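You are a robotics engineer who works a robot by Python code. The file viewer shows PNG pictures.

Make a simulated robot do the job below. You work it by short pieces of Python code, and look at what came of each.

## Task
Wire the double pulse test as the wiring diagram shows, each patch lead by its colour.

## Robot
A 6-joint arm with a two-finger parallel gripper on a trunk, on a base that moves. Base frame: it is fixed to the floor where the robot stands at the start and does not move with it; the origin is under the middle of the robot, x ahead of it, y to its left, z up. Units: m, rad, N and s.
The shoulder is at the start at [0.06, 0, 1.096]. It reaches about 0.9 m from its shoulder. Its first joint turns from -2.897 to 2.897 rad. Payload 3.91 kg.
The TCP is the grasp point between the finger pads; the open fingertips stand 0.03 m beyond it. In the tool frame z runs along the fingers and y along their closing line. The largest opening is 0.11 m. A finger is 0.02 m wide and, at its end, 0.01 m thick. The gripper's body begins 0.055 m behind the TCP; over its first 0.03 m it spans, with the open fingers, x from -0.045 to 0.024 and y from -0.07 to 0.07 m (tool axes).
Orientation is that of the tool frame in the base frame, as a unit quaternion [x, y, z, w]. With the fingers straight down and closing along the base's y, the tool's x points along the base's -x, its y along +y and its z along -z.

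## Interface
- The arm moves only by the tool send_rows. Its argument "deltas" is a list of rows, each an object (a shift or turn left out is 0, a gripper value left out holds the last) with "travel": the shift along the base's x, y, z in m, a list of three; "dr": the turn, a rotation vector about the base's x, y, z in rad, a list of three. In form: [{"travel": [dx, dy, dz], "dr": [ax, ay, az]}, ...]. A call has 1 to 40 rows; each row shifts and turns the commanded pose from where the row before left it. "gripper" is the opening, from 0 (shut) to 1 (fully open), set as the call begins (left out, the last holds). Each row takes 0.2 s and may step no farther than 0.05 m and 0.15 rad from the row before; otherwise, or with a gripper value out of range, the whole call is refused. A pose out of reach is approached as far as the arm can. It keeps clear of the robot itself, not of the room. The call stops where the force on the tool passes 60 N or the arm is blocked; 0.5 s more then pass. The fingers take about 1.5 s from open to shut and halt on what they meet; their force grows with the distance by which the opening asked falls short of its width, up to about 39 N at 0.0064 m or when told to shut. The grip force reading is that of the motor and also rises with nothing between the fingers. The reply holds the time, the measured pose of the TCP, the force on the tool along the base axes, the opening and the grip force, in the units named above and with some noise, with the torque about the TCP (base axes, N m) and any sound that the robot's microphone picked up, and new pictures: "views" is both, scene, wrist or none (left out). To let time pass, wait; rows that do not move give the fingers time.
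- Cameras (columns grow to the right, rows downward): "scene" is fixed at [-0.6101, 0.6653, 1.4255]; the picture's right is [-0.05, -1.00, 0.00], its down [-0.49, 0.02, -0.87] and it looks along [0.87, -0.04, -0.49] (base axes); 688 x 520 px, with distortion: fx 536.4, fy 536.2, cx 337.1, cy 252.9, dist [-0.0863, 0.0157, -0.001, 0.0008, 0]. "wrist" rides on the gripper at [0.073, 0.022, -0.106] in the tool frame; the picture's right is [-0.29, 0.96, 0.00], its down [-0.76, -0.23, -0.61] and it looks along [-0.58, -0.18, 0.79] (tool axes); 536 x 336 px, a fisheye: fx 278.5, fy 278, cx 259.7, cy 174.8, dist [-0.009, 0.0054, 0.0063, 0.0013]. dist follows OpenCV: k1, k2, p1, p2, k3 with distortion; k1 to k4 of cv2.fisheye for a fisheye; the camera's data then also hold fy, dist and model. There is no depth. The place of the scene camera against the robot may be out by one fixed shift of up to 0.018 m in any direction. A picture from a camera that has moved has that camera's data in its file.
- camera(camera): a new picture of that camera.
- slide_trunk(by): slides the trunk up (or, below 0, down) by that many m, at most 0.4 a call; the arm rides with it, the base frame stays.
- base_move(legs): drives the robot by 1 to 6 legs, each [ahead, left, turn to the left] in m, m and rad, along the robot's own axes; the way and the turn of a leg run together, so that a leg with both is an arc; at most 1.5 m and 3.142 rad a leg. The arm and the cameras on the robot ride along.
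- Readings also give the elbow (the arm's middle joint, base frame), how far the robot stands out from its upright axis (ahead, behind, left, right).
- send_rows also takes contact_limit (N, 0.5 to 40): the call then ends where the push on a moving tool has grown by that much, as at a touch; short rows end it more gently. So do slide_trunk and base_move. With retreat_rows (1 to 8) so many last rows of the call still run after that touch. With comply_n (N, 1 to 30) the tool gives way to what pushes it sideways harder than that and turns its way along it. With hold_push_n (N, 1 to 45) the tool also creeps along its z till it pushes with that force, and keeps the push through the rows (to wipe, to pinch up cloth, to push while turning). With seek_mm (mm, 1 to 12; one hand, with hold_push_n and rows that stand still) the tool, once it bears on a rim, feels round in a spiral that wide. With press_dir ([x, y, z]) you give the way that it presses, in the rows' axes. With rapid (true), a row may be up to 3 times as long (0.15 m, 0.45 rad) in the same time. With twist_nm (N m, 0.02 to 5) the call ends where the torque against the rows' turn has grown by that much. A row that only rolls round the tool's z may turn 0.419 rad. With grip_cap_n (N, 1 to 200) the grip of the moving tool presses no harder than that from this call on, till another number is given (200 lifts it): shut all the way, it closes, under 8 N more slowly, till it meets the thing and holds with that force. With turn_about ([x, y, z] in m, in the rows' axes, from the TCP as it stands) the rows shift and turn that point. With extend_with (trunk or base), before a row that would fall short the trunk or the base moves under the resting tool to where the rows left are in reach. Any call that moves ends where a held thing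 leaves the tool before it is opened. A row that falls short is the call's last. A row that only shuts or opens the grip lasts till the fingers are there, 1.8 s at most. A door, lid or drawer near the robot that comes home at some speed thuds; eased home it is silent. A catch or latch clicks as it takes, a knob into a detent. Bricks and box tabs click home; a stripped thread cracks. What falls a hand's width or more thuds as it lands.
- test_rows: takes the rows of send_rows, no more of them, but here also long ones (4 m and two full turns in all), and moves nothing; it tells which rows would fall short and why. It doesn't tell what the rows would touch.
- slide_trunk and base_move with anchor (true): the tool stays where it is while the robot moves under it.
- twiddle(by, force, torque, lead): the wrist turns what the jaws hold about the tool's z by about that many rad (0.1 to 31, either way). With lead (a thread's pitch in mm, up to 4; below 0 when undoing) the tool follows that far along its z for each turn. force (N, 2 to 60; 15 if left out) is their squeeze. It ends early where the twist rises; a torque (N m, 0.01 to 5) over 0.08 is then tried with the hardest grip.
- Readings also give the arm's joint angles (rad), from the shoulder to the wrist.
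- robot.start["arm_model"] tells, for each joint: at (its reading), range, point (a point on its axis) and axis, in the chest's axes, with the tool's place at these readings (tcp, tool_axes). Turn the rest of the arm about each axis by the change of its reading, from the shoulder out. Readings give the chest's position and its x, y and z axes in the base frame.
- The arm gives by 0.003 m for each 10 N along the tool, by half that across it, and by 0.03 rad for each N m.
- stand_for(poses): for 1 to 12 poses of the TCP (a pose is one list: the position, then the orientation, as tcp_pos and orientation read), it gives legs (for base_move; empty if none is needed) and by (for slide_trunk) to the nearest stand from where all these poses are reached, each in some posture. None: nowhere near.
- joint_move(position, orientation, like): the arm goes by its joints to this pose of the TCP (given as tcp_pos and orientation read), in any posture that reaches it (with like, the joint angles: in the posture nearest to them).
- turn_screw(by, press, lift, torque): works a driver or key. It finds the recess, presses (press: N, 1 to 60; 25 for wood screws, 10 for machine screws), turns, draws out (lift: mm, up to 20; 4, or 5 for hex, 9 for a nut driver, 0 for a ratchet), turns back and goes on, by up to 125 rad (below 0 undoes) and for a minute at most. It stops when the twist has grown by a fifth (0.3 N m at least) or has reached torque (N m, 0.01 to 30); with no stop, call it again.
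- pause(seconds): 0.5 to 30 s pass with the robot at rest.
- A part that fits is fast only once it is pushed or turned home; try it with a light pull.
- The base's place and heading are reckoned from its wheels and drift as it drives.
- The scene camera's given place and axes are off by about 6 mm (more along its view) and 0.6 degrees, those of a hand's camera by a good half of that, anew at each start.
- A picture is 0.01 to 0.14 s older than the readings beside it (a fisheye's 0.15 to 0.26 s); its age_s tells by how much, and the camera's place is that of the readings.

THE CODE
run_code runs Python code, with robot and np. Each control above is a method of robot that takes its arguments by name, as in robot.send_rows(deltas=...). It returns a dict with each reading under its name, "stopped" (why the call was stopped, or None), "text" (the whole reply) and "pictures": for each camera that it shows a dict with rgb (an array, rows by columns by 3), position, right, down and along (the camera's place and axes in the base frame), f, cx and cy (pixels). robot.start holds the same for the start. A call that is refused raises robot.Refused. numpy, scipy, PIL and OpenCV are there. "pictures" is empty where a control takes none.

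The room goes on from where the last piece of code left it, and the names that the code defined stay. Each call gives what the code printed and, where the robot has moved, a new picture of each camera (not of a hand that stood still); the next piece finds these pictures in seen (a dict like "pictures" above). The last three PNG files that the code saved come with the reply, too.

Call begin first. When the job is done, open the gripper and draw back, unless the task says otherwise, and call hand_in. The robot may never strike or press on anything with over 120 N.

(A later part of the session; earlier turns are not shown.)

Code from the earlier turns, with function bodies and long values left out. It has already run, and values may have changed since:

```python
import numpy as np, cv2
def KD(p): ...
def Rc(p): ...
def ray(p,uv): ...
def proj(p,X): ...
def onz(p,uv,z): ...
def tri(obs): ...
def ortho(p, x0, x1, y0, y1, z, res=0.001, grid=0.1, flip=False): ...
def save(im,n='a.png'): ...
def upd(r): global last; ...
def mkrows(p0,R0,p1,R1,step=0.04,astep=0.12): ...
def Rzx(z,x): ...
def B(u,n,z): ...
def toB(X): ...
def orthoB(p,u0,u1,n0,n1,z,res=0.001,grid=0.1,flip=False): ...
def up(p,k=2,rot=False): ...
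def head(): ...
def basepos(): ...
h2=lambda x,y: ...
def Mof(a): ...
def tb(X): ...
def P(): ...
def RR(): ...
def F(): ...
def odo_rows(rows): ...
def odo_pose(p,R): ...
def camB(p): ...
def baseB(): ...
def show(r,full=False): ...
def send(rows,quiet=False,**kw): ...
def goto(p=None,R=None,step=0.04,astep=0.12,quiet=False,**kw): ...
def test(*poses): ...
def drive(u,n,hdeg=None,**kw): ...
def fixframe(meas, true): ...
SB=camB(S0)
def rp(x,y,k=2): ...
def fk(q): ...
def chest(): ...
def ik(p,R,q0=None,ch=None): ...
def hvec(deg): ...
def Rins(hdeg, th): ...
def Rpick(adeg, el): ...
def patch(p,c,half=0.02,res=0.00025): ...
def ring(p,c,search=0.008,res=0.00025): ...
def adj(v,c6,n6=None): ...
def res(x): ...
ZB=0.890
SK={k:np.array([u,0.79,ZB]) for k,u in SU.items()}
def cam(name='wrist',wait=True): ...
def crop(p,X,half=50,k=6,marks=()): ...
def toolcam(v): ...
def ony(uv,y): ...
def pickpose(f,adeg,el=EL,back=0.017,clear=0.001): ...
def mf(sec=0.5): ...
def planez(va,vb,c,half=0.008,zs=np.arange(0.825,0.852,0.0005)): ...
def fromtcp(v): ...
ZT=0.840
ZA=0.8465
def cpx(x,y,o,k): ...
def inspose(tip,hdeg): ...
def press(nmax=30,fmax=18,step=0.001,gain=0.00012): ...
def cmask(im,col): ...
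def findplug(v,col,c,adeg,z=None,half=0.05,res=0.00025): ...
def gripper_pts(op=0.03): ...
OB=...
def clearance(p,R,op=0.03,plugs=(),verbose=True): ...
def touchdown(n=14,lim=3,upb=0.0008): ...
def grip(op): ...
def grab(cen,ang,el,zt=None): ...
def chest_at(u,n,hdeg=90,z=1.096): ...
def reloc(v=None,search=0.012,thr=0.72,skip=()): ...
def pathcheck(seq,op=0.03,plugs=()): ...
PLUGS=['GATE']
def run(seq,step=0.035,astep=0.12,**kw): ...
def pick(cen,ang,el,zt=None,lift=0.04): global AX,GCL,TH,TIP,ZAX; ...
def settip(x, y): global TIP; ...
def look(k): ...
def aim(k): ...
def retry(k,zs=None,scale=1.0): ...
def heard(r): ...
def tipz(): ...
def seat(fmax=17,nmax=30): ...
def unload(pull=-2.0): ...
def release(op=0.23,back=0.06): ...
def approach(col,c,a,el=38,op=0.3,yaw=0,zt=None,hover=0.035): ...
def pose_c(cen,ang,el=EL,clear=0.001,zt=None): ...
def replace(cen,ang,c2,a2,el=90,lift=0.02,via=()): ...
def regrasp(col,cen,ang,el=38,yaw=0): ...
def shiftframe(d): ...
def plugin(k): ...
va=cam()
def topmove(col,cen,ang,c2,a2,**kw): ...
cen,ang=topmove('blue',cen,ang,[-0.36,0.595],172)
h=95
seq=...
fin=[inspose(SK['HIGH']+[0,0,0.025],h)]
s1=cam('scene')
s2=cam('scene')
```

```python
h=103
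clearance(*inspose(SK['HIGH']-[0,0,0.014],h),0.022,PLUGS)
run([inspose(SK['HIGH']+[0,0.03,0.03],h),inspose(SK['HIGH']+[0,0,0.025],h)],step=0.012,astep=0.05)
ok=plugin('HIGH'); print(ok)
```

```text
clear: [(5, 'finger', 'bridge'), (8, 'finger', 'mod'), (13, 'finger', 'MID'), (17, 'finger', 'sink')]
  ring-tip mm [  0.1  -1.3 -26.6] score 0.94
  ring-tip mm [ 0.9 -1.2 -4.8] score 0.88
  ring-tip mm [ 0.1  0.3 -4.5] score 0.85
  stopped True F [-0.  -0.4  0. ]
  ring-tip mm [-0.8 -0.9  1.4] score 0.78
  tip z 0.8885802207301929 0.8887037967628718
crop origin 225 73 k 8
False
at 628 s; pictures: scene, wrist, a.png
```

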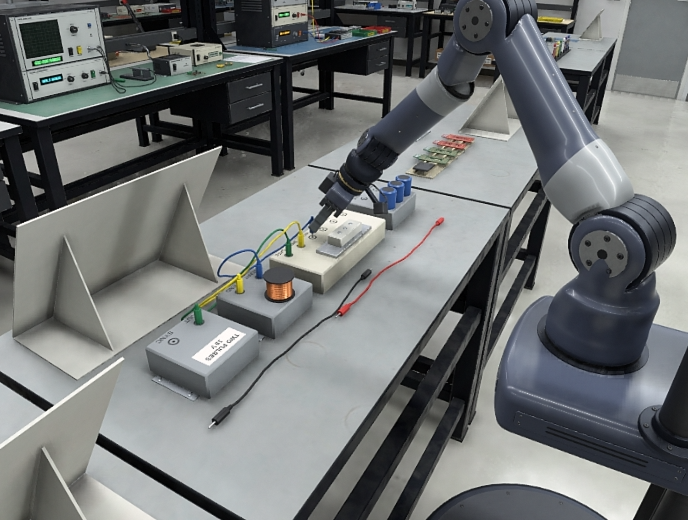

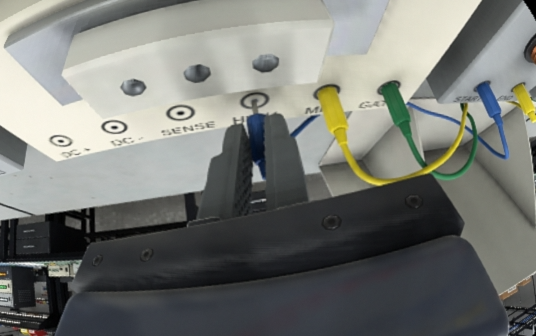

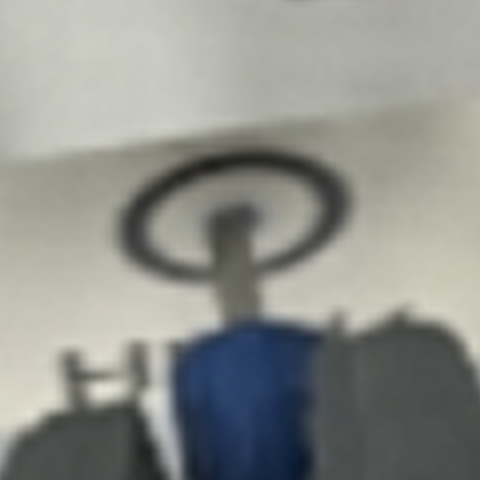

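```python
def feelin(n=7):
    for i in range(n):
        f_=mf(); print('%.1f'%(tipz()*1e3),f_.round(1),end=' | ')
        if tipz()<ZB-0.0035: print(); return True
        if f_[2]>6: break
        lat=np.where(np.abs(f_[:2])>0.8,f_[:2]*0.0002,0)
        send([{'travel':[lat[0],lat[1],-0.001]}],quiet=True)
    print(); return False
def plugin(k):
    x,t=aim(k)
    if feelin():
        if seat(): unload(); return True
    return False
ok=feelin() and seat()
if ok: unload()
print(ok)
```

```text
888.7 [-0.6 -0.2 -0.3] | 888.7 [-0.1 -0.  -0. ] | 888.7 [-0.2 -1.4  0.9] | 886.5 [-0.1 -1.9  2. ] | 885.7 [ 0.3 -2.2  3. ] | 
885.7/3 885.7/4 884.9/3 883.6/4 883.3/5 882.1/6 881.7/8 881.5/9 881.7/10 881.1/12 878.9/9 ['heard: snap'] 877.3/9 877.1/11 877.1/14 877.1/16 877.1/18 F [-1.2 -0.6 17.7] open 0.0105
crop origin 225 82 k 8
 pull 877.0/5.0 877.1/3.4 877.0/1.6 877.0/-0.5 877.0/-2.8 back 877.1 [-0.3  0.2  4.2]
True
at 651 s; pictures: scene, wrist, a.png
```

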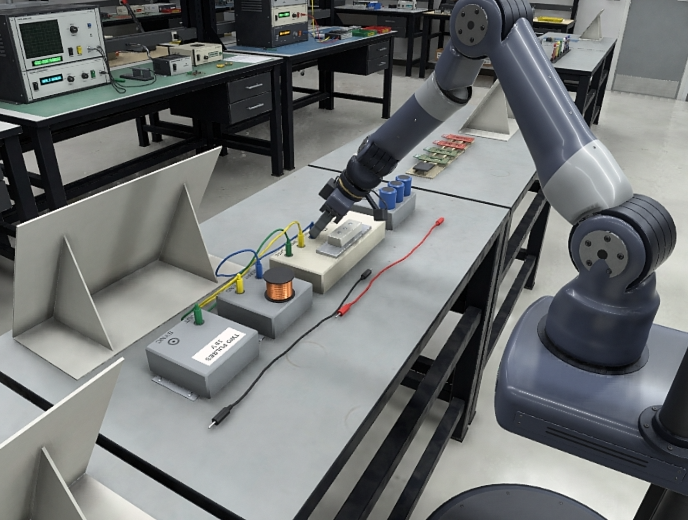

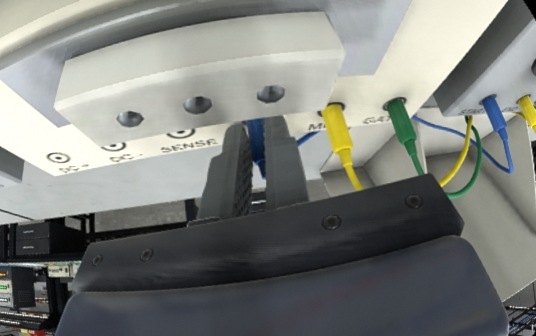

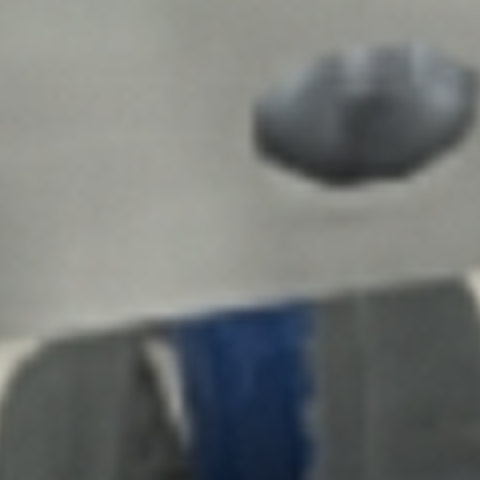

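```python
release(0.21); PLUGS.append('HIGH')
run([(P()+[0,0,0.07],RR()),([-0.06,0.76,1.09],Rins(90,0))],gripper=1.0)
r=upd(robot.base_move(legs=[[0,-0.22,0]])); show(r)
va=cam(); reloc(va,0.015,skip=PLUGS); save(up(va,2)[:420],'b.png'); print(baseB())
```

```text
opening 0.0228 grip 0.1
t 658.9 p [0.1655 0.759  1.093 ] z [-0.001 -0.002 -1.   ] x [-0.008 -1.     0.002] F [0.7 0.6 0.2] T [0.01, 0.03, -0.02] open 0.11 grip 0.1 stop None
   J [0.136, 0.77, 0.0, 0.951, 0.0, 1.421, -0.129] base [0.0861 0.1461] 89.9 trunk [-0.536, 0.054]
{'PLUS': [0.3, -2.7], 'MINUS': [0.2, -2.5], 'DC+': [0.5, -2.2], 'DC-': [0.6, -2.1], 'SENSE': [0.6, -2.0]}
frame turned 0.15458275581871522 shift [-0.0004  0.0023]
(array([0.0874, 0.1482, 0.    ]), np.float64(1.5722172953963236))
at 659 s; pictures: scene, wrist, b.png
```

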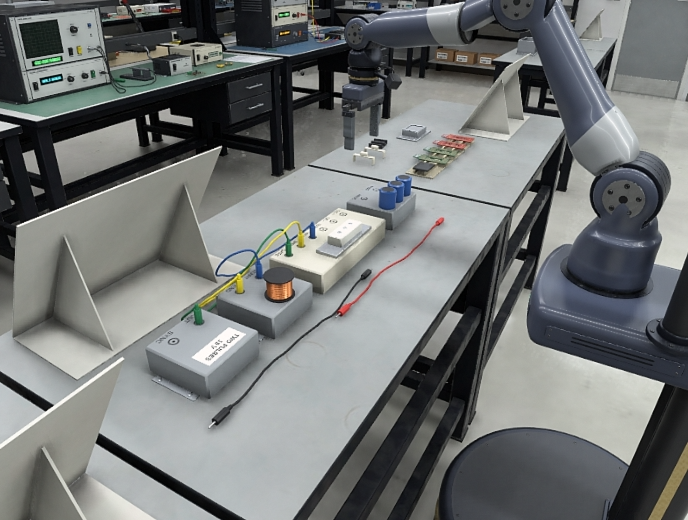

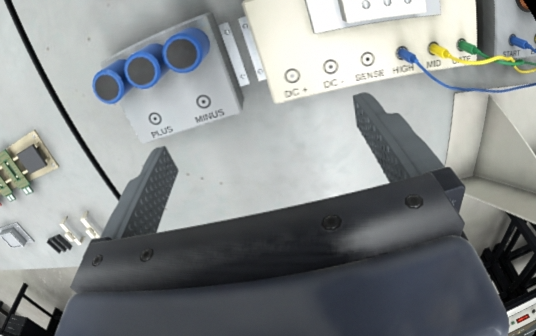

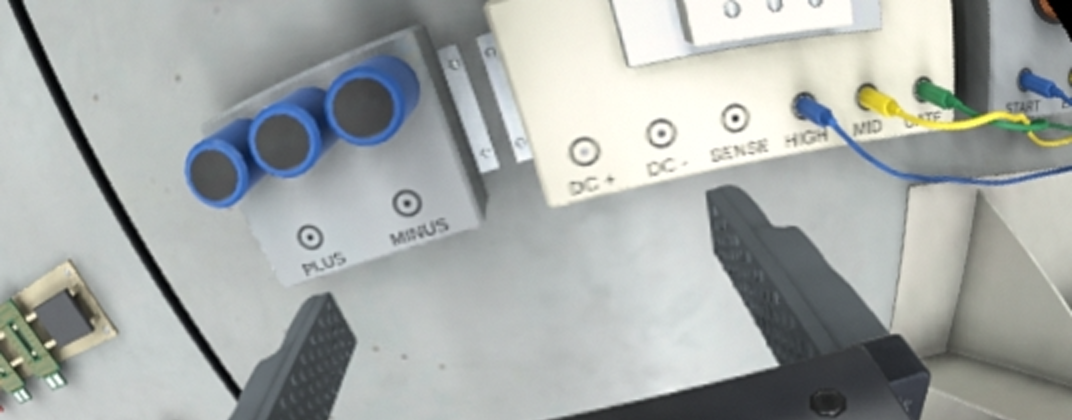

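```python
pp,Rp=pose_c([-0.02,0.651],0,90); clearance(pp,Rp,0.022,PLUGS)
run([([0.05,0.68,1.08],Rins(135,0)),([pp[0],pp[1],1.04],Rp),(pp+[-0.01,0,0.07],Rp)],gripper=0.5)
g=cam(); cen,ang,vis=findplug(g,'black',[-0.02,0.651],0); save(np.hstack([vis,ortho(g,-0.07,0.03025,0.6,0.70025,ZT+0.002,0.00025,0.01)[:401,:401]]),'b.png')
```

```text
clear: [(0, 'finger', 'bridge'), (1, 'body', 'mod'), (11, 'finger', 'sink'), (21, 'finger', 'mod')]
black centre [-0.0268  0.6509] ang 1.7 len 19.9 wid 12.0
at 665 s; pictures: scene, wrist, b.png
```

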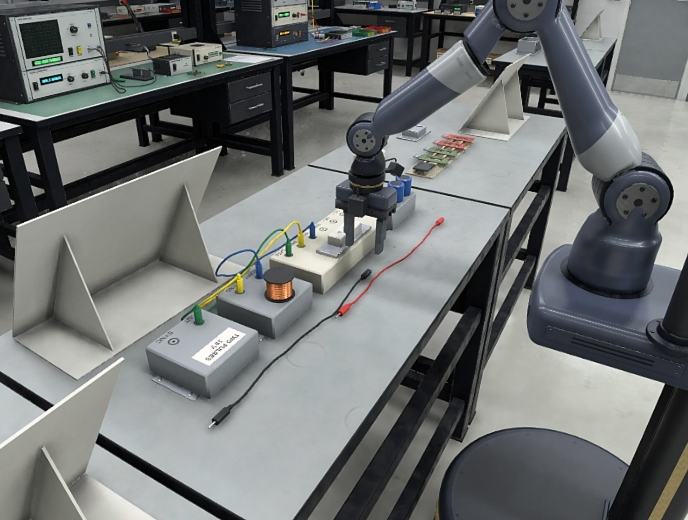

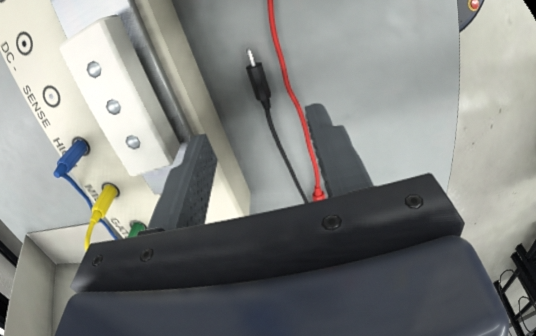

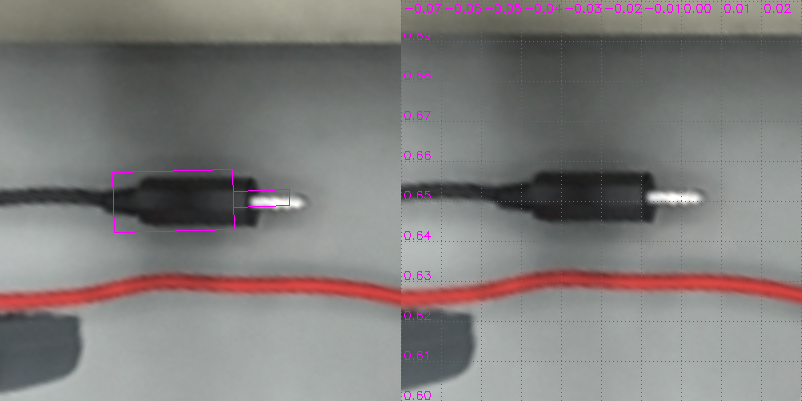

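```python
_cm=cmask
def cmask(im,col):
    if col!='black': return _cm(im,col)
    f=im.astype(np.float32); m=f.mean(2); 
    return (m<0.56*np.median(m))&((f.max(2)-f.min(2))<28)
print(findplug(g,'black',[-0.02,0.651],0)[:2])
for k in ('cap','bridge','coil','gen'): OB[k]=OB[k][:2]+(0.689,)+OB[k][3:]
OB['mod']=(-0.025,0.065,0.705,0.745,0.924)
c=np.array([-0.0218,0.6547]); pp,Rp=pose_c(c,0,70); clearance(pp,Rp,0.022,PLUGS)
run([(pp+[0,0,0.06],Rp)],gripper=0.2); run([(pp+[0,0,0.02],Rp)],step=0.015); 
for i in range(2):
    g=cam(); c2,a2,vis=findplug(g,'black',c,0); off=(g['tcp']-P()); print('cam tcp',g['tcp'],'want',pp)
    if i==0: d=pp-g['tcp']; send([{'travel':[d[0],d[1],-0.008]}],quiet=True)
save(crop(g,(265,130),60,5),'b.png')
```

```text
black centre [-0.0226  0.651 ] ang -0.1 len 29.8 wid 13.0
(array([-0.0226,  0.651 ]), np.float64(-0.13087604016862026))
clear: [(6, 'finger', 'bridge'), (7, 'finger', 'sink'), (9, 'body', 'mod'), (17, 'body', 'sink')]
black centre [-0.0265  0.6538] ang 10.7 len 19.2 wid 15.8
cam tcp [-0.0319  0.6545  0.8911] want [-0.0287  0.6547  0.8726]
black centre [-0.0237  0.6551] ang 30.7 len 18.7 wid 16.5
cam tcp [-0.0273  0.6554  0.8836] want [-0.0287  0.6547  0.8726]
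crop origin 205 70 k 5
at 669 s; pictures: scene, wrist, b.png
```

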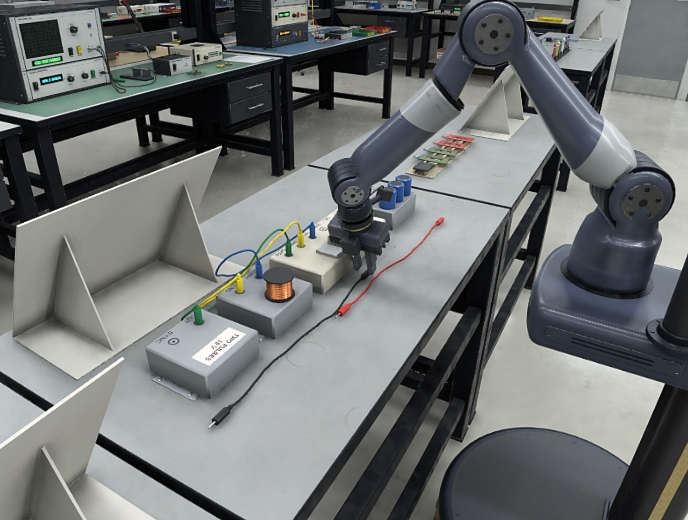

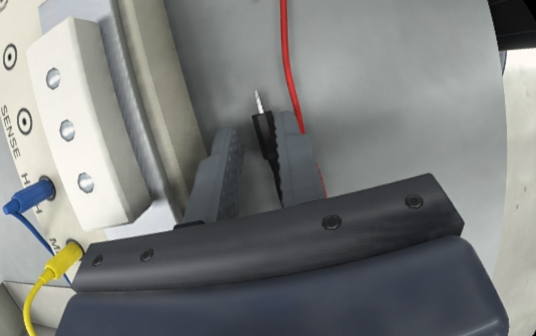

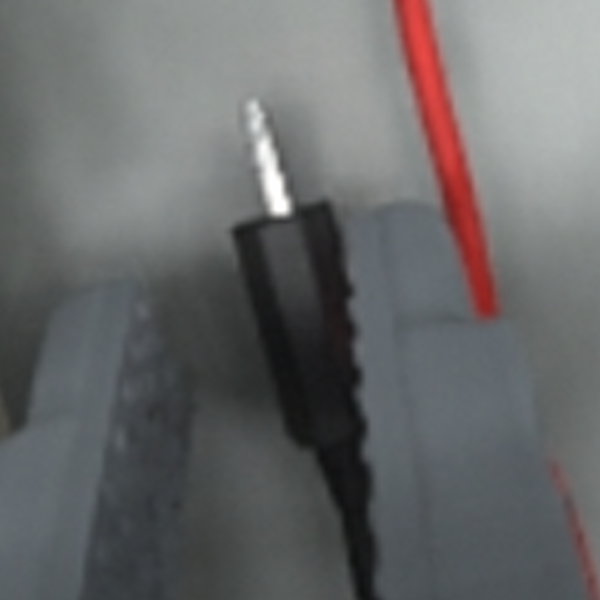

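```python
send([{'travel':[0,-0.0013,-0.002]}],quiet=True)
hit,z=touchdown(16); print(hit,(z-pp[2]+0.001)*1e3,F())
grip(0.0)
g1=cam()
send([{'travel':[0,0,0.01]}]*3,quiet=True)
g2=cam(); save(np.hstack([crop(g1,(265,130),50,4),crop(g2,(265,130),50,4)]),'b.png')
```

```text
True 4.289019943166105 [-1.2597  0.5131  0.9   ]
opening 0.0105 grip 39.1
crop origin 215 80 k 4
crop origin 215 80 k 4
at 675 s; pictures: scene, wrist, b.png
```

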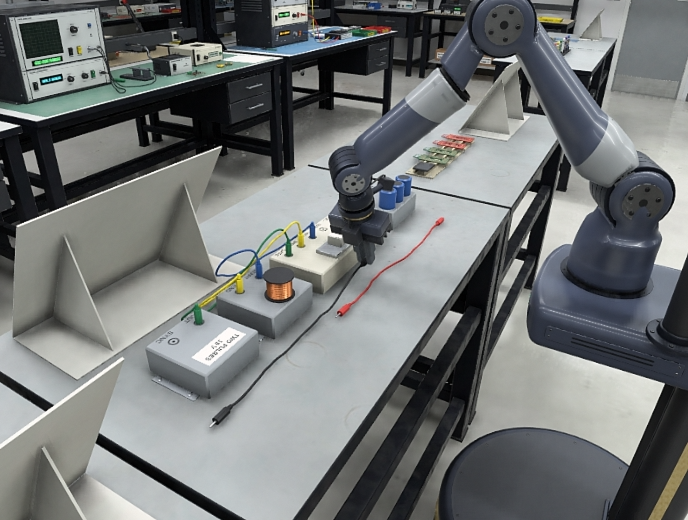

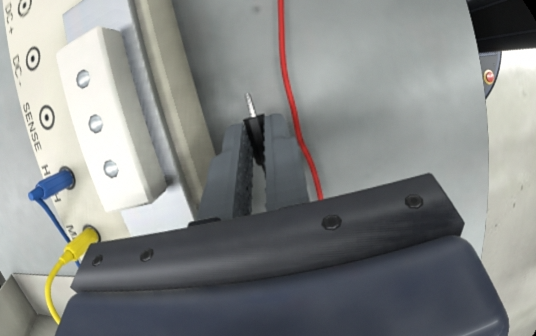

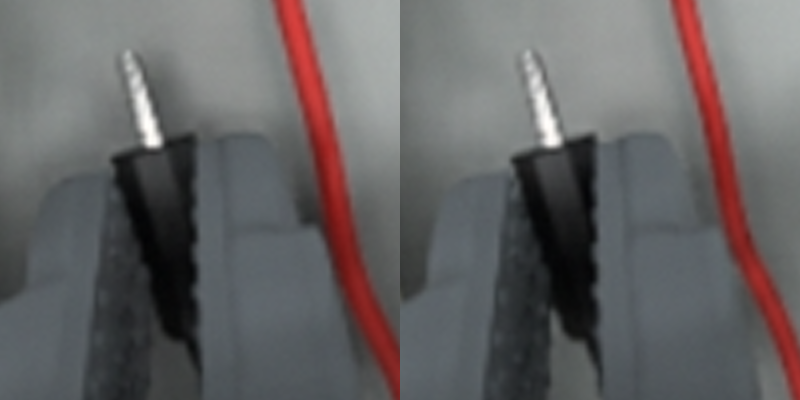

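```python
p2,R2=pose_c([0.02,0.565],-8,70)
run([(p2+[0,0,0.03],R2),(p2+[0,0,0.009],R2)],step=0.012)
print(touchdown(upb=0.0003)); grip(0.28)
goto(P()+[0,0,0.05],step=0.02,quiet=True)
g=cam(); cen,ang,vis=findplug(g,'black',[0.02,0.565],-8); save(vis,'b.png')
```

```text
(True, np.float64(0.8755))
opening 0.0307 grip 0.1
black centre [0.0165 0.5661] ang -7.6 len 30.3 wid 13.0
at 683 s; pictures: scene, wrist, b.png
```

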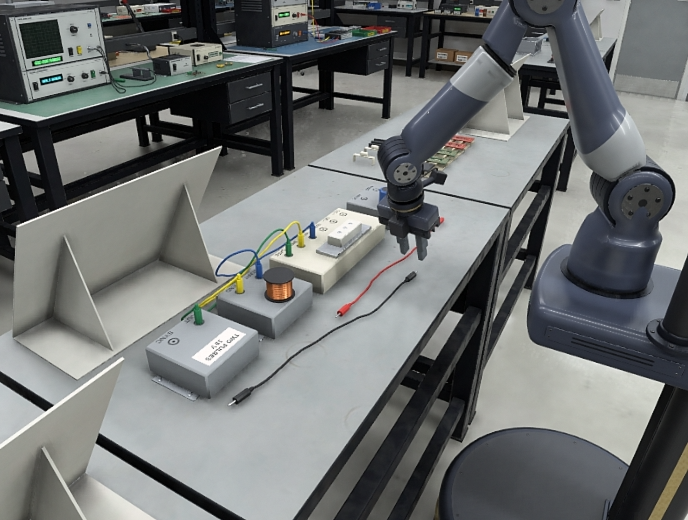

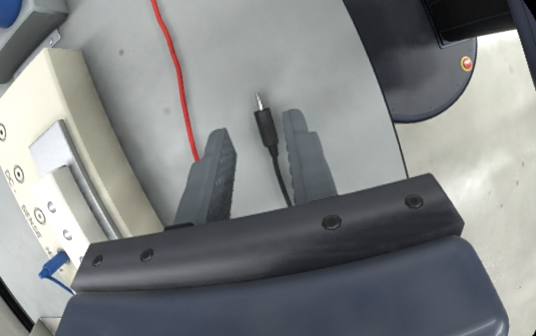

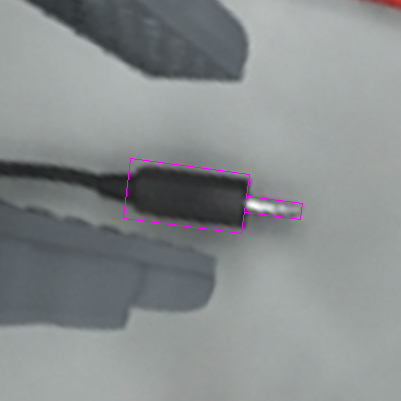

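```python
regrasp('black',cen,ang,35)
```

```text
clear: [(21, 'body', 'table'), (36, 'body', 'bridge'), (42, 'body', 'sink'), (52, 'neck', 'table')]
black centre [0.0158 0.5661] ang -7.1 len 32.7 wid 12.5
touch True z err mm -0.2 xy err [-0.8952  1.5859]
opening 0.0109 grip 39.2
TH 35.19405839821179 TIP [0.015  0.0005 0.055 ] px [252.3761  93.8919] open 0.0109
crop origin 225 90 k 8
crop origin 225 90 k 8
at 693 s; pictures: scene, wrist, b.png, a.png
```

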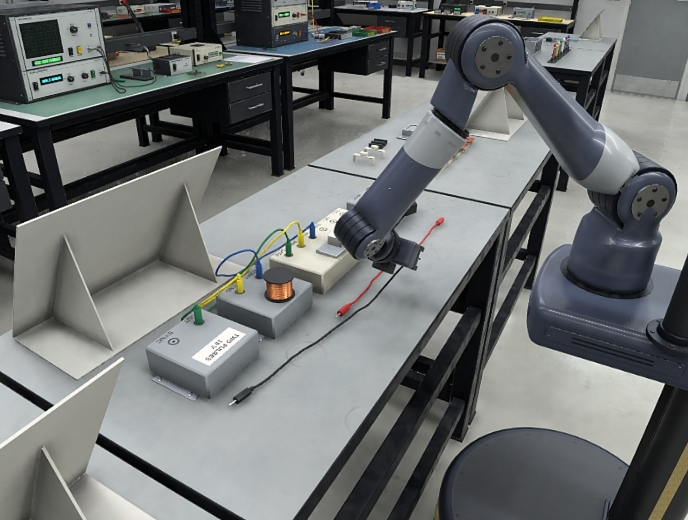

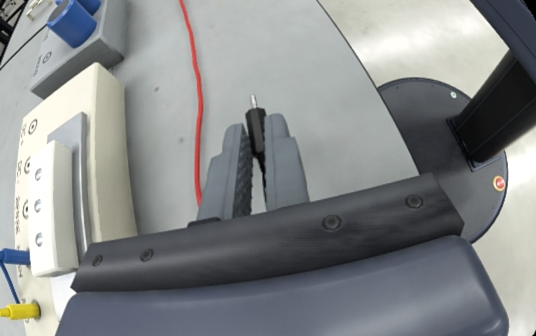

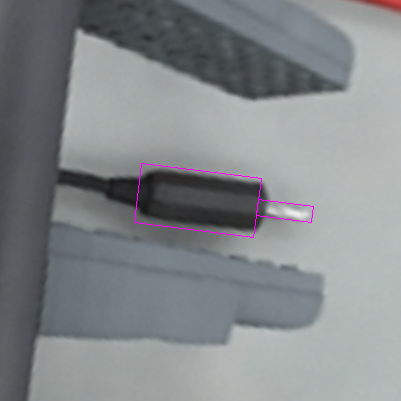

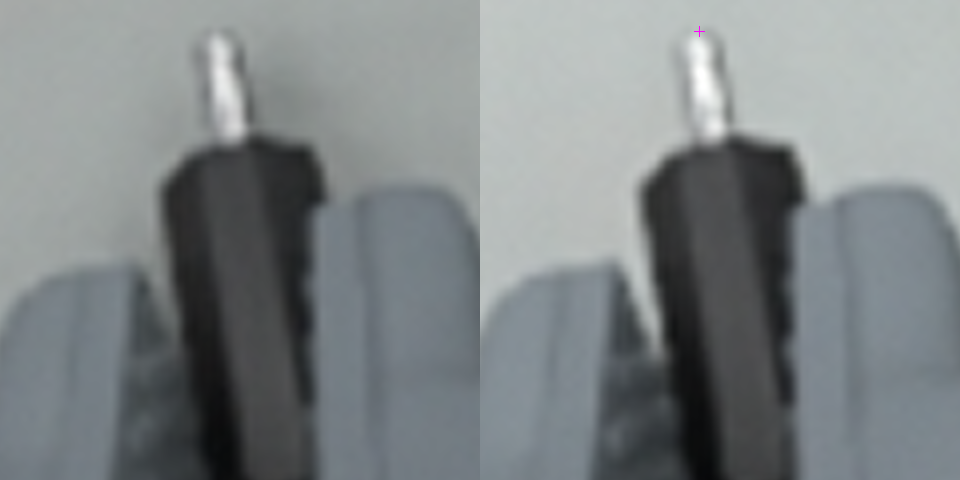

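```python
settip(697,29)
h=170
Ra=Rpick(0,35)
seq=[([0.08,0.535,0.91],Ra),([0.53,0.535,0.91],Ra),([0.42,0.56,1.02],Rpick(0,65)),([0.31,0.63,1.12],Rins(175,10)),inspose([0.26,0.72,1.07],h),inspose([0.242,0.79,0.99],h),inspose(SK['MINUS']+[0,0,0.025],h)]
pathcheck(seq+[inspose(SK['MINUS']-[0,0,0.014],h)],0.012,PLUGS); r=test(*seq)
if 'every row' in r['text']:
    run(seq[:2],step=0.02); s1=cam('scene')
    run(seq[2:],step=0.02,astep=0.1); s2=cam('scene')
    save(np.hstack([crop(s1,(390,240),90,3),crop(s2,(390,240),90,3)]),'b.png'); look('MINUS')
```

```text
TIP [0.015  0.0005 0.055 ] -> [0.0149 0.0004 0.0549]
to [0.08  0.535 0.91 ] q [-0.49  0.9   0.    1.84 -0.89  1.19 -0.39] err 0.000 minclear 47 min|j6| 1.19
to [0.53  0.535 0.91 ] q [ 0.7   0.96  0.    1.64 -1.81  0.7  -0.66] err 0.000 minclear 65 min|j6| 0.70
to [0.42 0.56 1.02] q [ 0.61  0.57  0.    1.6  -0.51  0.78 -1.84] err 0.000 minclear 83 min|j6| 0.60
to [0.31 0.63 1.12] q [ 0.55  0.57  0.    1.21  0.16  1.45 -2.06] err 0.000 minclear 135 min|j6| 0.86
to [0.279 0.717 1.123] q [ 0.56  0.83  0.    0.87  0.57  1.68 -1.96] err 0.000 minclear 153 min|j6| 1.48
to [0.261 0.787 1.043] q [ 0.48  1.07  0.    0.68  0.58  1.6  -1.92] err 0.000 minclear 80 min|j6| 1.60
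to [0.261 0.787 0.968] q [ 0.48  1.16  0.    0.74  0.59  1.48 -2.  ] err 0.000 minclear 26 min|j6| 1.48
to [0.261 0.787 0.929] q [ 0.48  1.21  0.    0.74  0.59  1.42 -2.04] err 0.000 minclear 9 min|j6| 1.42
every row is in reach
crop origin 300 150 k 3
crop origin 300 150 k 3
  ring-tip mm [  0.   -0.9 -26.7] score 0.95
at 711 s; pictures: scene, wrist, b.png
```

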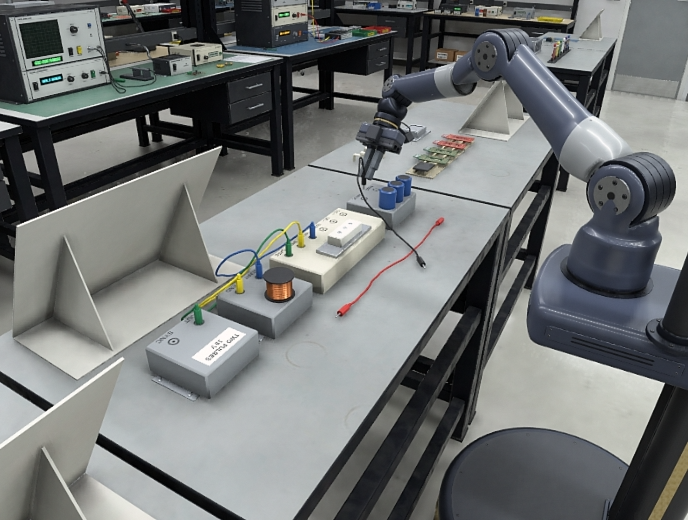

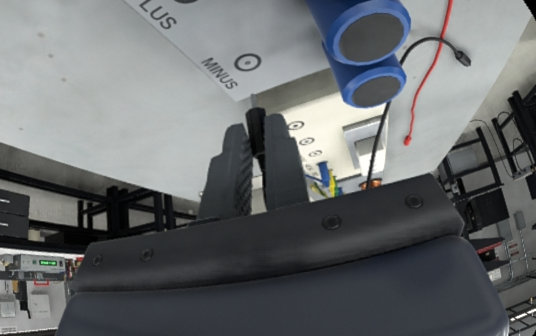

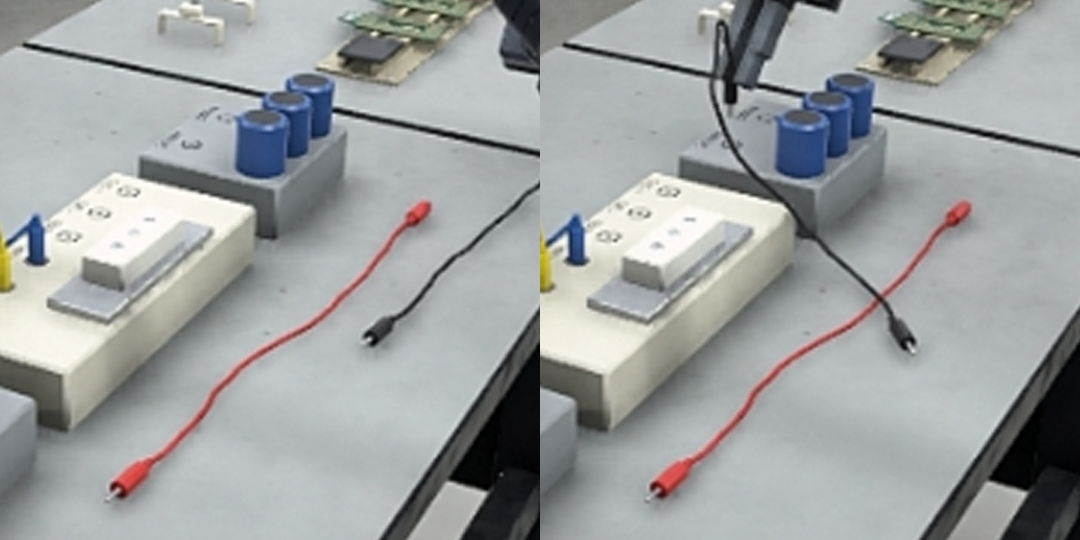

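```python
ok=plugin('MINUS'); print(ok)
```

```text
ring-tip mm [  0.1  -0.9 -26.7] score 0.95
  ring-tip mm [ 1.7 -0.4 -3.9] score 0.86
  ring-tip mm [ 0.9 -0.5 -4.1] score 0.85
  stopped True F [ 0.3  1.2 -0.8]
  ring-tip mm [0.3 0.1 1.7] score 0.75
  tip z 0.8883197207152187 0.8884676089723273
crop origin 225 73 k 8
888.3 [0.3 0.3 0.4] | 888.1 [-1.4  0.4  0.9] | 887.2 [-0.3  0.9  2.2] | 886.8 [-0.2  1.1  3.1] | 885.8 [-0.1  1.   4.3] | 
885.8/5 884.0/3 882.6/5 882.3/6 882.3/5 882.3/8 881.2/9 881.0/11 880.8/12 ['heard: snap'] 876.9/9 877.4/9 877.4/11 877.4/12 877.3/17 877.3/18 F [ 0.3  1.6 18.2] open 0.0107
crop origin 225 82 k 8
 pull 877.3/3.7 877.4/2.0 877.4/-0.1 877.4/-0.7 877.4/-3.5 back 877.4 [-2.  -0.7  2. ]
True
at 741 s; pictures: scene, wrist, a.png
```

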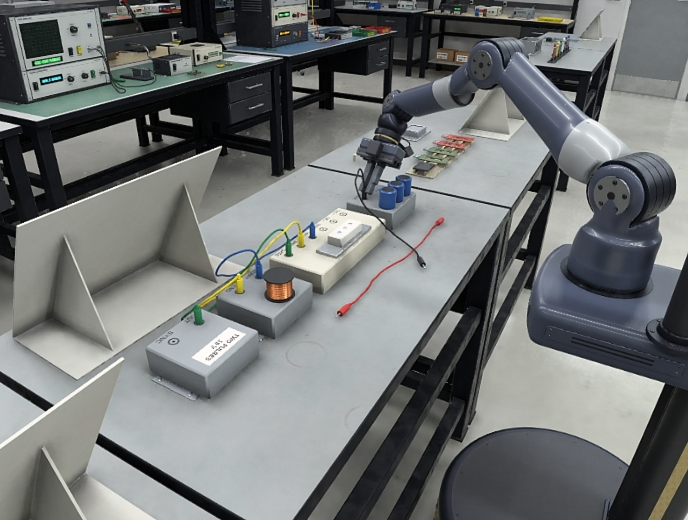

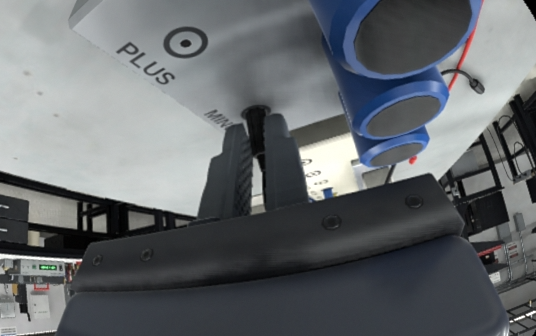

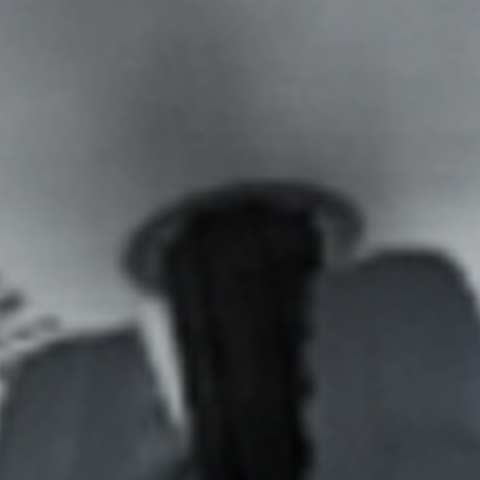

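```python
release(); PLUGS.append('MINUS')
run([(P()+[0,0,0.08],RR()),([0.2,0.66,1.09],Rins(130,10)),([0.09,0.57,1.04],Rins(90,-10))],gripper=1.0)
va=cam(); save(ortho(va,-0.15,0.35,0.47,0.72,ZA,0.0007,0.05),'b.png')
c0=onz(SB,(421,262),ZA); cen,ang,vis=findplug(va,'black',c0,-130)
```

```text
opening 0.0259 grip 0.0
black centre [0.093 0.574] ang -140.8 len 23.0 wid 12.0
at 750 s; pictures: scene, wrist, b.png
```

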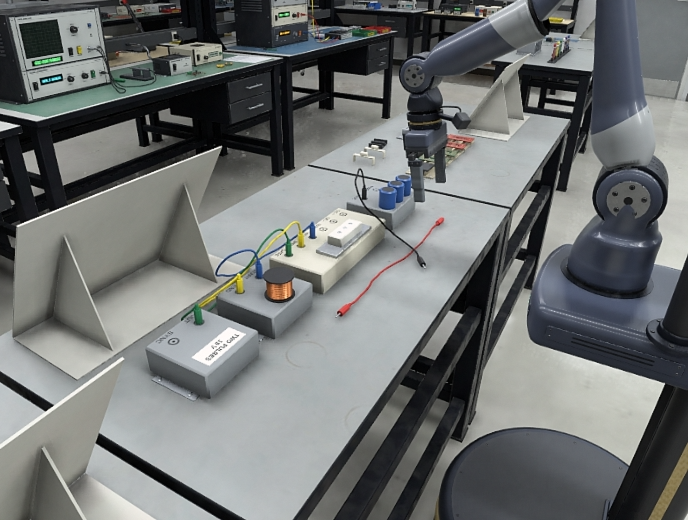

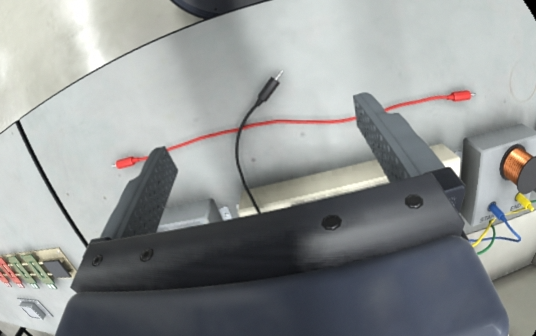

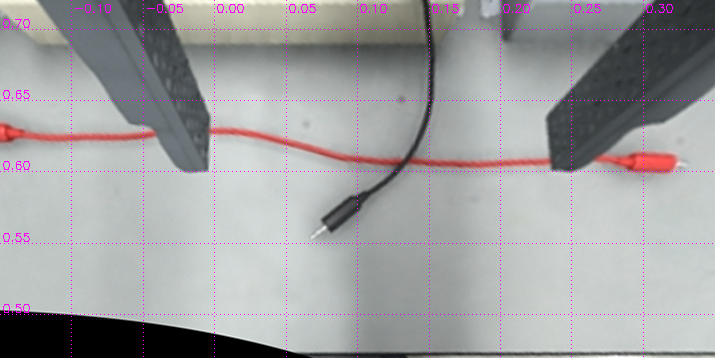

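```python
_fp=findplug
def findplug(v,col,c,adeg,z=None,half=0.05,res=0.00025):
    if col!='black': return _fp(v,col,c,adeg,z,half,res)
    z=ZA if z is None else z
    im,ok=patch(v,[c[0],c[1],z],half,res); L=np.log(im.astype(np.float32).mean(2)+8); h=im.shape[0]//2; best=(-9,)
    px=lambda m:int(round(m/res))
    T=np.zeros((2*px(0.010)+1,2*px(0.019)+1),np.float32); yy,xx=np.mgrid[-px(0.010):px(0.010)+1,-px(0.019):px(0.019)+1]*res
    inn=(np.abs(xx)<=0.015)&(np.abs(yy)<=0.0067); edge=inn&((np.abs(xx)>0.012)|(np.abs(yy)>0.0037)); out=~inn&~((np.abs(xx)>0.015)&(np.abs(yy)<0.004))
    T[edge]=-1/edge.sum(); T[out]=1/out.sum()
    for a in adeg+np.arange(-20,20.1,1.0):
        M=cv2.getRotationMatrix2D((h,h),a,1); Lr=cv2.warpAffine(L,M,L.shape,borderMode=cv2.BORDER_REPLICATE)
        sc=cv2.filter2D(Lr,-1,T)[h-px(0.012):h+px(0.012)+1,h-px(0.012):h+px(0.012)+1]; i,j=np.unravel_index(sc.argmax(),sc.shape)
        if sc[i,j]>best[0]: best=(sc[i,j],a,(j-px(0.012))*res,(i-px(0.012))*res)
    s_,ang,dx,dy=best; a=hvec(ang)[:2]; b=np.array([-a[1],a[0]]); cen=np.array(c[:2])+dx*a+dy*b-0.0008*a; mu=(cen-np.array(c[:2]))/res+h; vis=im.copy()
    for s0,s1,hw in ((-0.015,0.015,0.0075),(0.015,0.029,0.002)):
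        q=[mu+(a*s__+b*w__)/res for s__,w__ in ((s0,-hw),(s1,-hw),(s1,hw),(s0,hw))]
        cv2.polylines(vis,[np.round(q).astype(np.int32)],True,(255,0,255),1)
    print('black centre',cen,'ang %.1f score %.2f'%(ang,s_)); return cen,ang,np.ascontiguousarray(vis[::-1])
cen,ang,vis=findplug(va,'black',[0.09,0.571],222)
cen,ang=topmove('black',cen,ang,[0.085,0.565],180)
regrasp('black',cen,ang,35)
```

```text
black centre [0.0903 0.5719] ang 219.0 score 0.70
clear: [(44, 'body', 'sink'), (50, 'body', 'bridge'), (53, 'body', 'mod'), (86, 'finger', 'bridge')]
black centre [0.0907 0.5715] ang 219.0 score 0.68
touch True z err mm 1.2 xy err [ 0.7996 -0.189 ]
opening 0.0108 grip 39.2
clear: [(61, 'body', 'sink'), (65, 'body', 'bridge'), (70, 'body', 'mod'), (86, 'body', 'table')]
(True, np.float64(0.8714))
opening 0.029 grip 0.1
black centre [0.0847 0.5594] ang 166.0 score 0.37
clear: [(21, 'body', 'table'), (52, 'neck', 'table'), (67, 'wrist', 'table'), (79, 'body', 'bridge')]
black centre [0.0857 0.5554] ang 146.0 score 0.34
Traceback (most recent call last):
  File "code85", line 22, in <module>
    regrasp('black',cen,ang,35)
    ~~~~~~~^^^^^^^^^^^^^^^^^^^^
  File "code59", line 7, in regrasp
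    if c is None or np.linalg.norm(c-cen)>0.008 or abs((a-ang+180)%360-180)>12: raise RuntimeError('plug not as expected')
                                                                                ^^^^^^^^^^^^^^^^^^^^^^^^^^^^^^^^^^^^^^^^^^
RuntimeError: plug not as expected
at 772 s; pictures: scene, wrist, b.png
```

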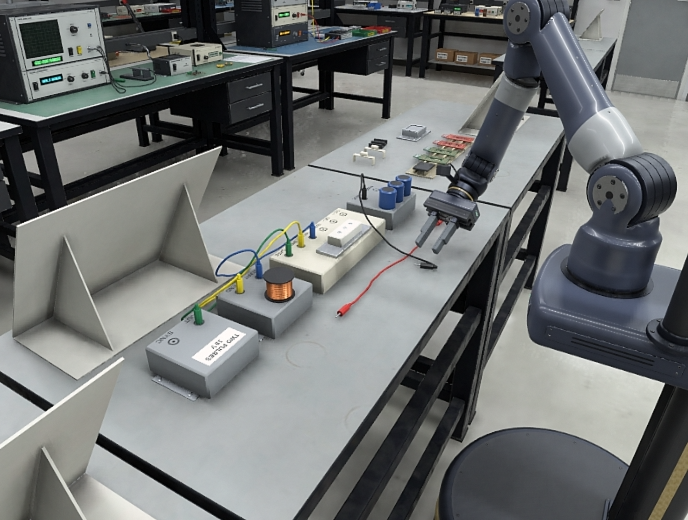

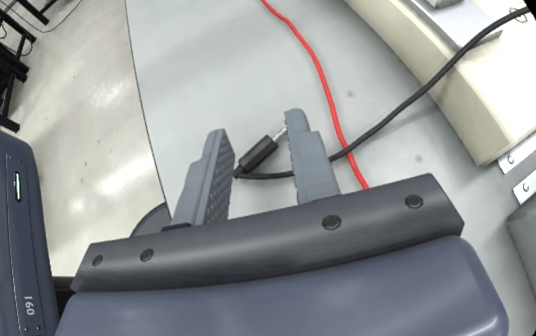

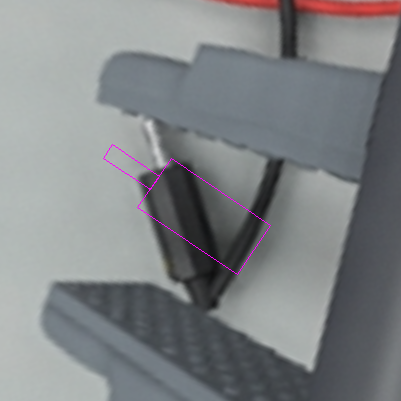

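```python
pp,Rp=pose_c([0.079,0.553],108+180,90)
run([(P()+[0,0,0.05],RR()),([0.08,0.55,0.98],Rins(40,0)),(pp+[0,0.0,0.06],Rp)],gripper=0.6)
g=cam(); cen,ang,vis=findplug(g,'black',[0.079,0.553],108); save(np.hstack([vis,ortho(g,0.03,0.13025,0.5,0.60025,ZT+0.004,0.00025,0.01)[:401,:401]]),'b.png')
```

```text
black centre [0.0784 0.5533] ang 107.0 score 0.76
at 779 s; pictures: scene, wrist, b.png
```

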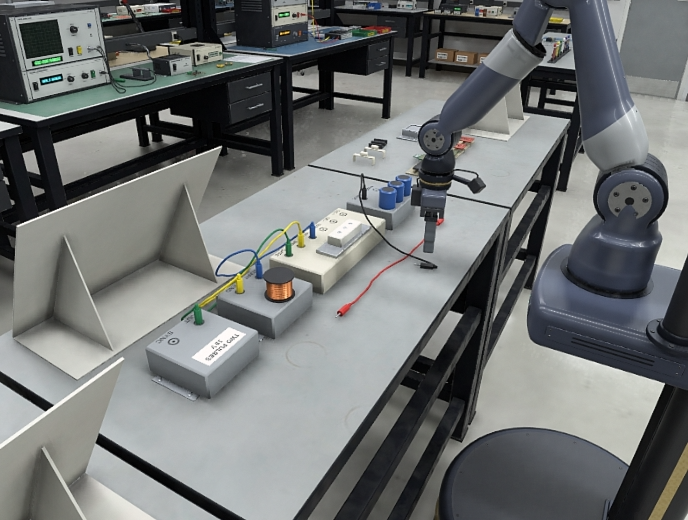

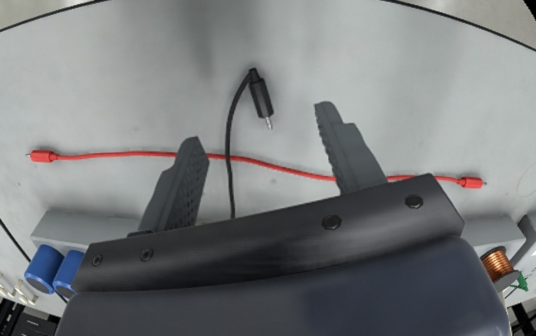

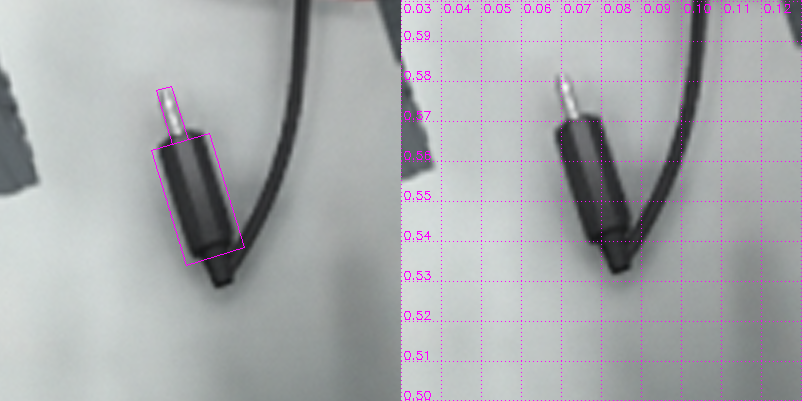

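```python
Rp=Rpick(ang+180,90); pp=np.r_[cen+0.013*hvec(ang)[:2],ZT+0.031]
run([(pp+[0,0,0.03],Rp)],gripper=0.19,step=0.015)
g=cam(); d=pp-g['tcp']; print(d); send([{'travel':[d[0],d[1],-0.012]},{'travel':[0,0,-0.010]}],quiet=True)
hit,z=touchdown(16); print(hit,(z-pp[2]+0.001)*1e3); grip(0.0)
send([{'travel':[0,0,0.006]}]*2,quiet=True)
p2=np.array([0.052-0.013,0.537,z]); R2=Rpick(2,90)
run([(p2+[0,0,0.012],R2),(p2+[0,0,0.005],R2)],step=0.01,astep=0.08)
print(touchdown(upb=0.0003)); mf(1.0); grip(0.26)
goto(P()+[0,0,0.06],step=0.02,quiet=True)
g=cam(); cen,ang,vis=findplug(g,'black',[0.052,0.537],182); save(vis,'b.png')
```

```text
[-0.0008 -0.0017 -0.0308]
True 4.199999999999981
opening 0.0104 grip 38.9
(True, np.float64(0.8726))
opening 0.0288 grip 0.0
black centre [0.0505 0.5375] ang 180.0 score 0.75
at 797 s; pictures: scene, wrist, b.png
```

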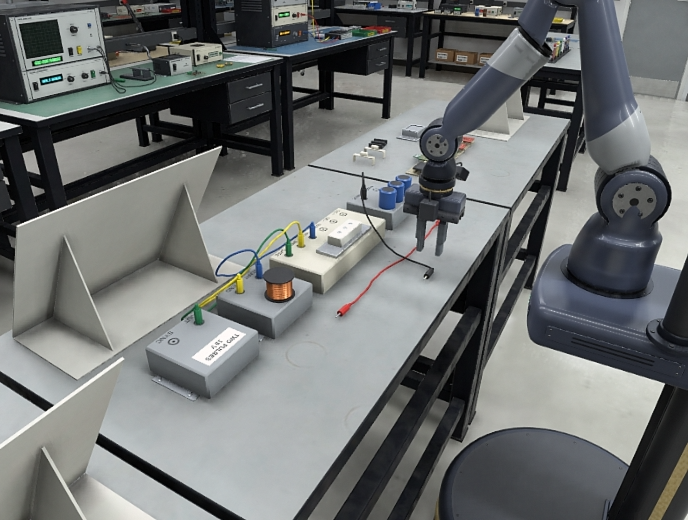

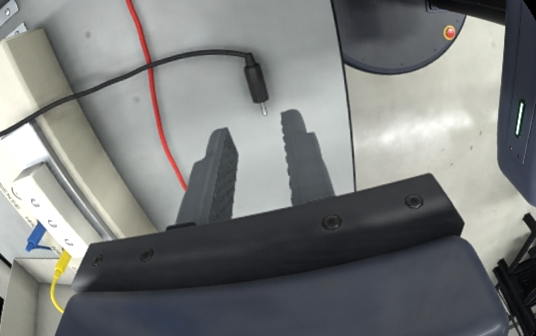

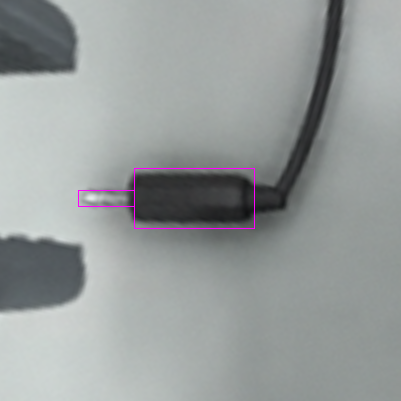

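```python
run([([0.05,0.54,1.0],Rins(170,0)),([0.06,0.54,1.02],Rins(90,0)),([0.06,0.54,1.0],Rins(0,0))])
regrasp('black',cen,ang,35)
```

```text
clear: [(21, 'body', 'table'), (52, 'neck', 'table'), (67, 'wrist', 'table'), (81, 'body', 'bridge')]
black centre [0.0519 0.5383] ang 180.0 score 0.80
touch True z err mm -0.9 xy err [-0.5862  2.3731]
opening 0.0107 grip 38.9
TH 34.89833623598219 TIP [0.0119 0.0005 0.0557] px [253.8545  97.833 ] open 0.0107
crop origin 225 90 k 8
crop origin 225 90 k 8
at 814 s; pictures: scene, wrist, b.png, a.png
```

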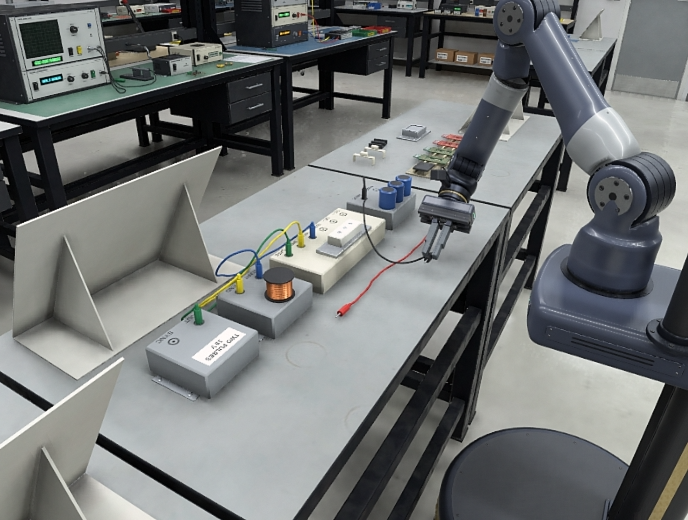

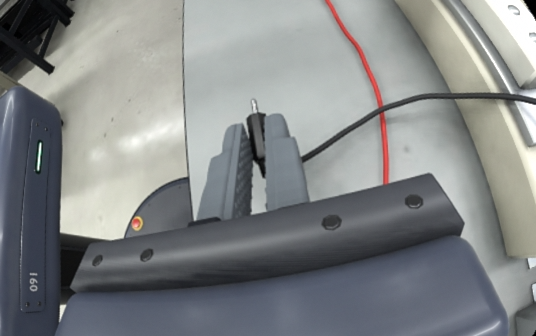

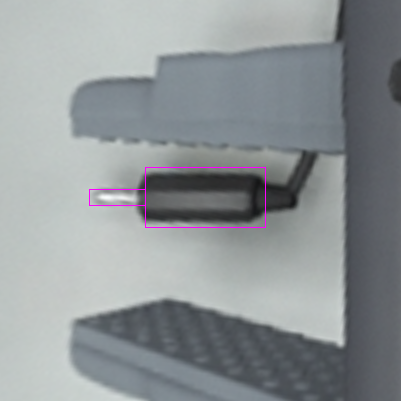

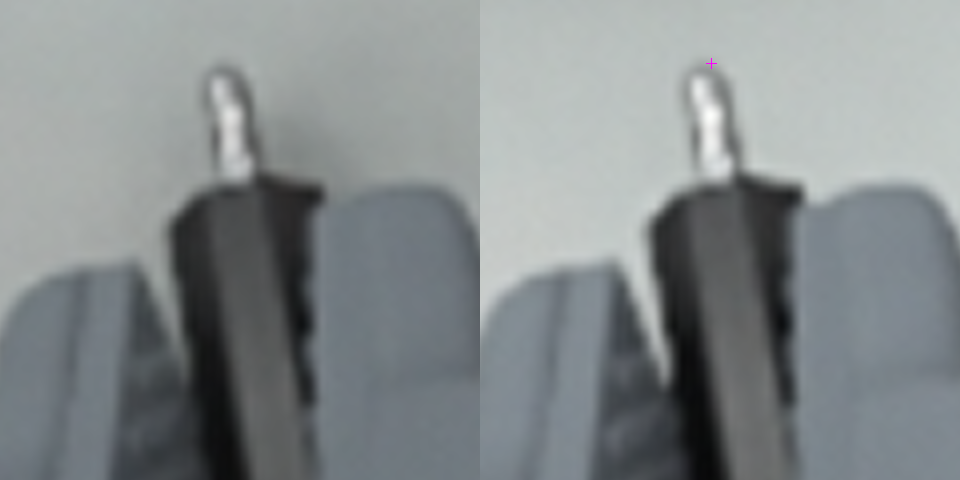

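```python
settip(703,64)
h=125
seq=[([0.08,0.58,1.02],Rpick(180,65)),([0.12,0.68,1.19],Rins(30,10)),inspose([0.14,0.83,1.17],80),inspose([0.13,0.94,1.06],100),inspose([0.10,0.96,0.96],105),inspose([0.086,0.88,0.925],115),inspose(SK['DC-']+[0,0,0.025],h)]
pathcheck(seq+[inspose(SK['DC-']-[0,0,0.014],h)],0.012,PLUGS); r=test(*seq)
if 'every row' in r['text']:
    run(seq[:5],step=0.02,astep=0.1); s1=cam('scene')
    run(seq[5:],step=0.015,astep=0.1); s2=cam('scene')
    save(np.hstack([crop(s1,(330,200),70,3),crop(s2,(330,200),70,3)]),'b.png'); look('DC-')
```

```text
TIP [0.0119 0.0005 0.0557] -> [ 0.0118 -0.0001  0.0554]
to [0.08 0.58 1.02] q [0.21 0.46 0.   1.77 0.49 1.06 1.09] err 0.000 minclear 78 min|j6| 1.05
to [0.12 0.68 1.19] q [ 0.    0.43  0.    1.2  -0.15  1.43  1.06] err 0.000 minclear 130 min|j6| 1.11
to [0.136 0.808 1.222] q [ 0.06  0.51  0.    1.08 -0.08  0.94  0.15] err 0.000 minclear 238 min|j6| 0.94
to [0.134 0.918 1.112] q [ 0.11  0.91  0.    0.76  0.21  0.89 -0.37] err 0.000 minclear 184 min|j6| 0.87
to [0.106 0.939 1.012] q [ 0.08  1.07  0.    0.76  0.28  0.74 -0.49] err 0.000 minclear 120 min|j6| 0.74
to [0.095 0.86  0.977] q [ 0.1   0.93  0.    1.16  0.56  0.59 -0.94] err 0.000 minclear 69 min|j6| 0.59
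to [0.099 0.772 0.967] q [ 0.16  0.79  0.    1.47  0.83  0.57 -1.42] err 0.000 minclear 32 min|j6| 0.57
to [0.099 0.772 0.928] q [ 0.16  0.87  0.    1.48  0.93  0.52 -1.54] err 0.000 minclear 8 min|j6| 0.52
every row is in reach
crop origin 260 130 k 3
crop origin 260 130 k 3
  ring-tip mm [ -1.7  -0.1 -25. ] score 0.96
at 830 s; pictures: scene, wrist, b.png
```

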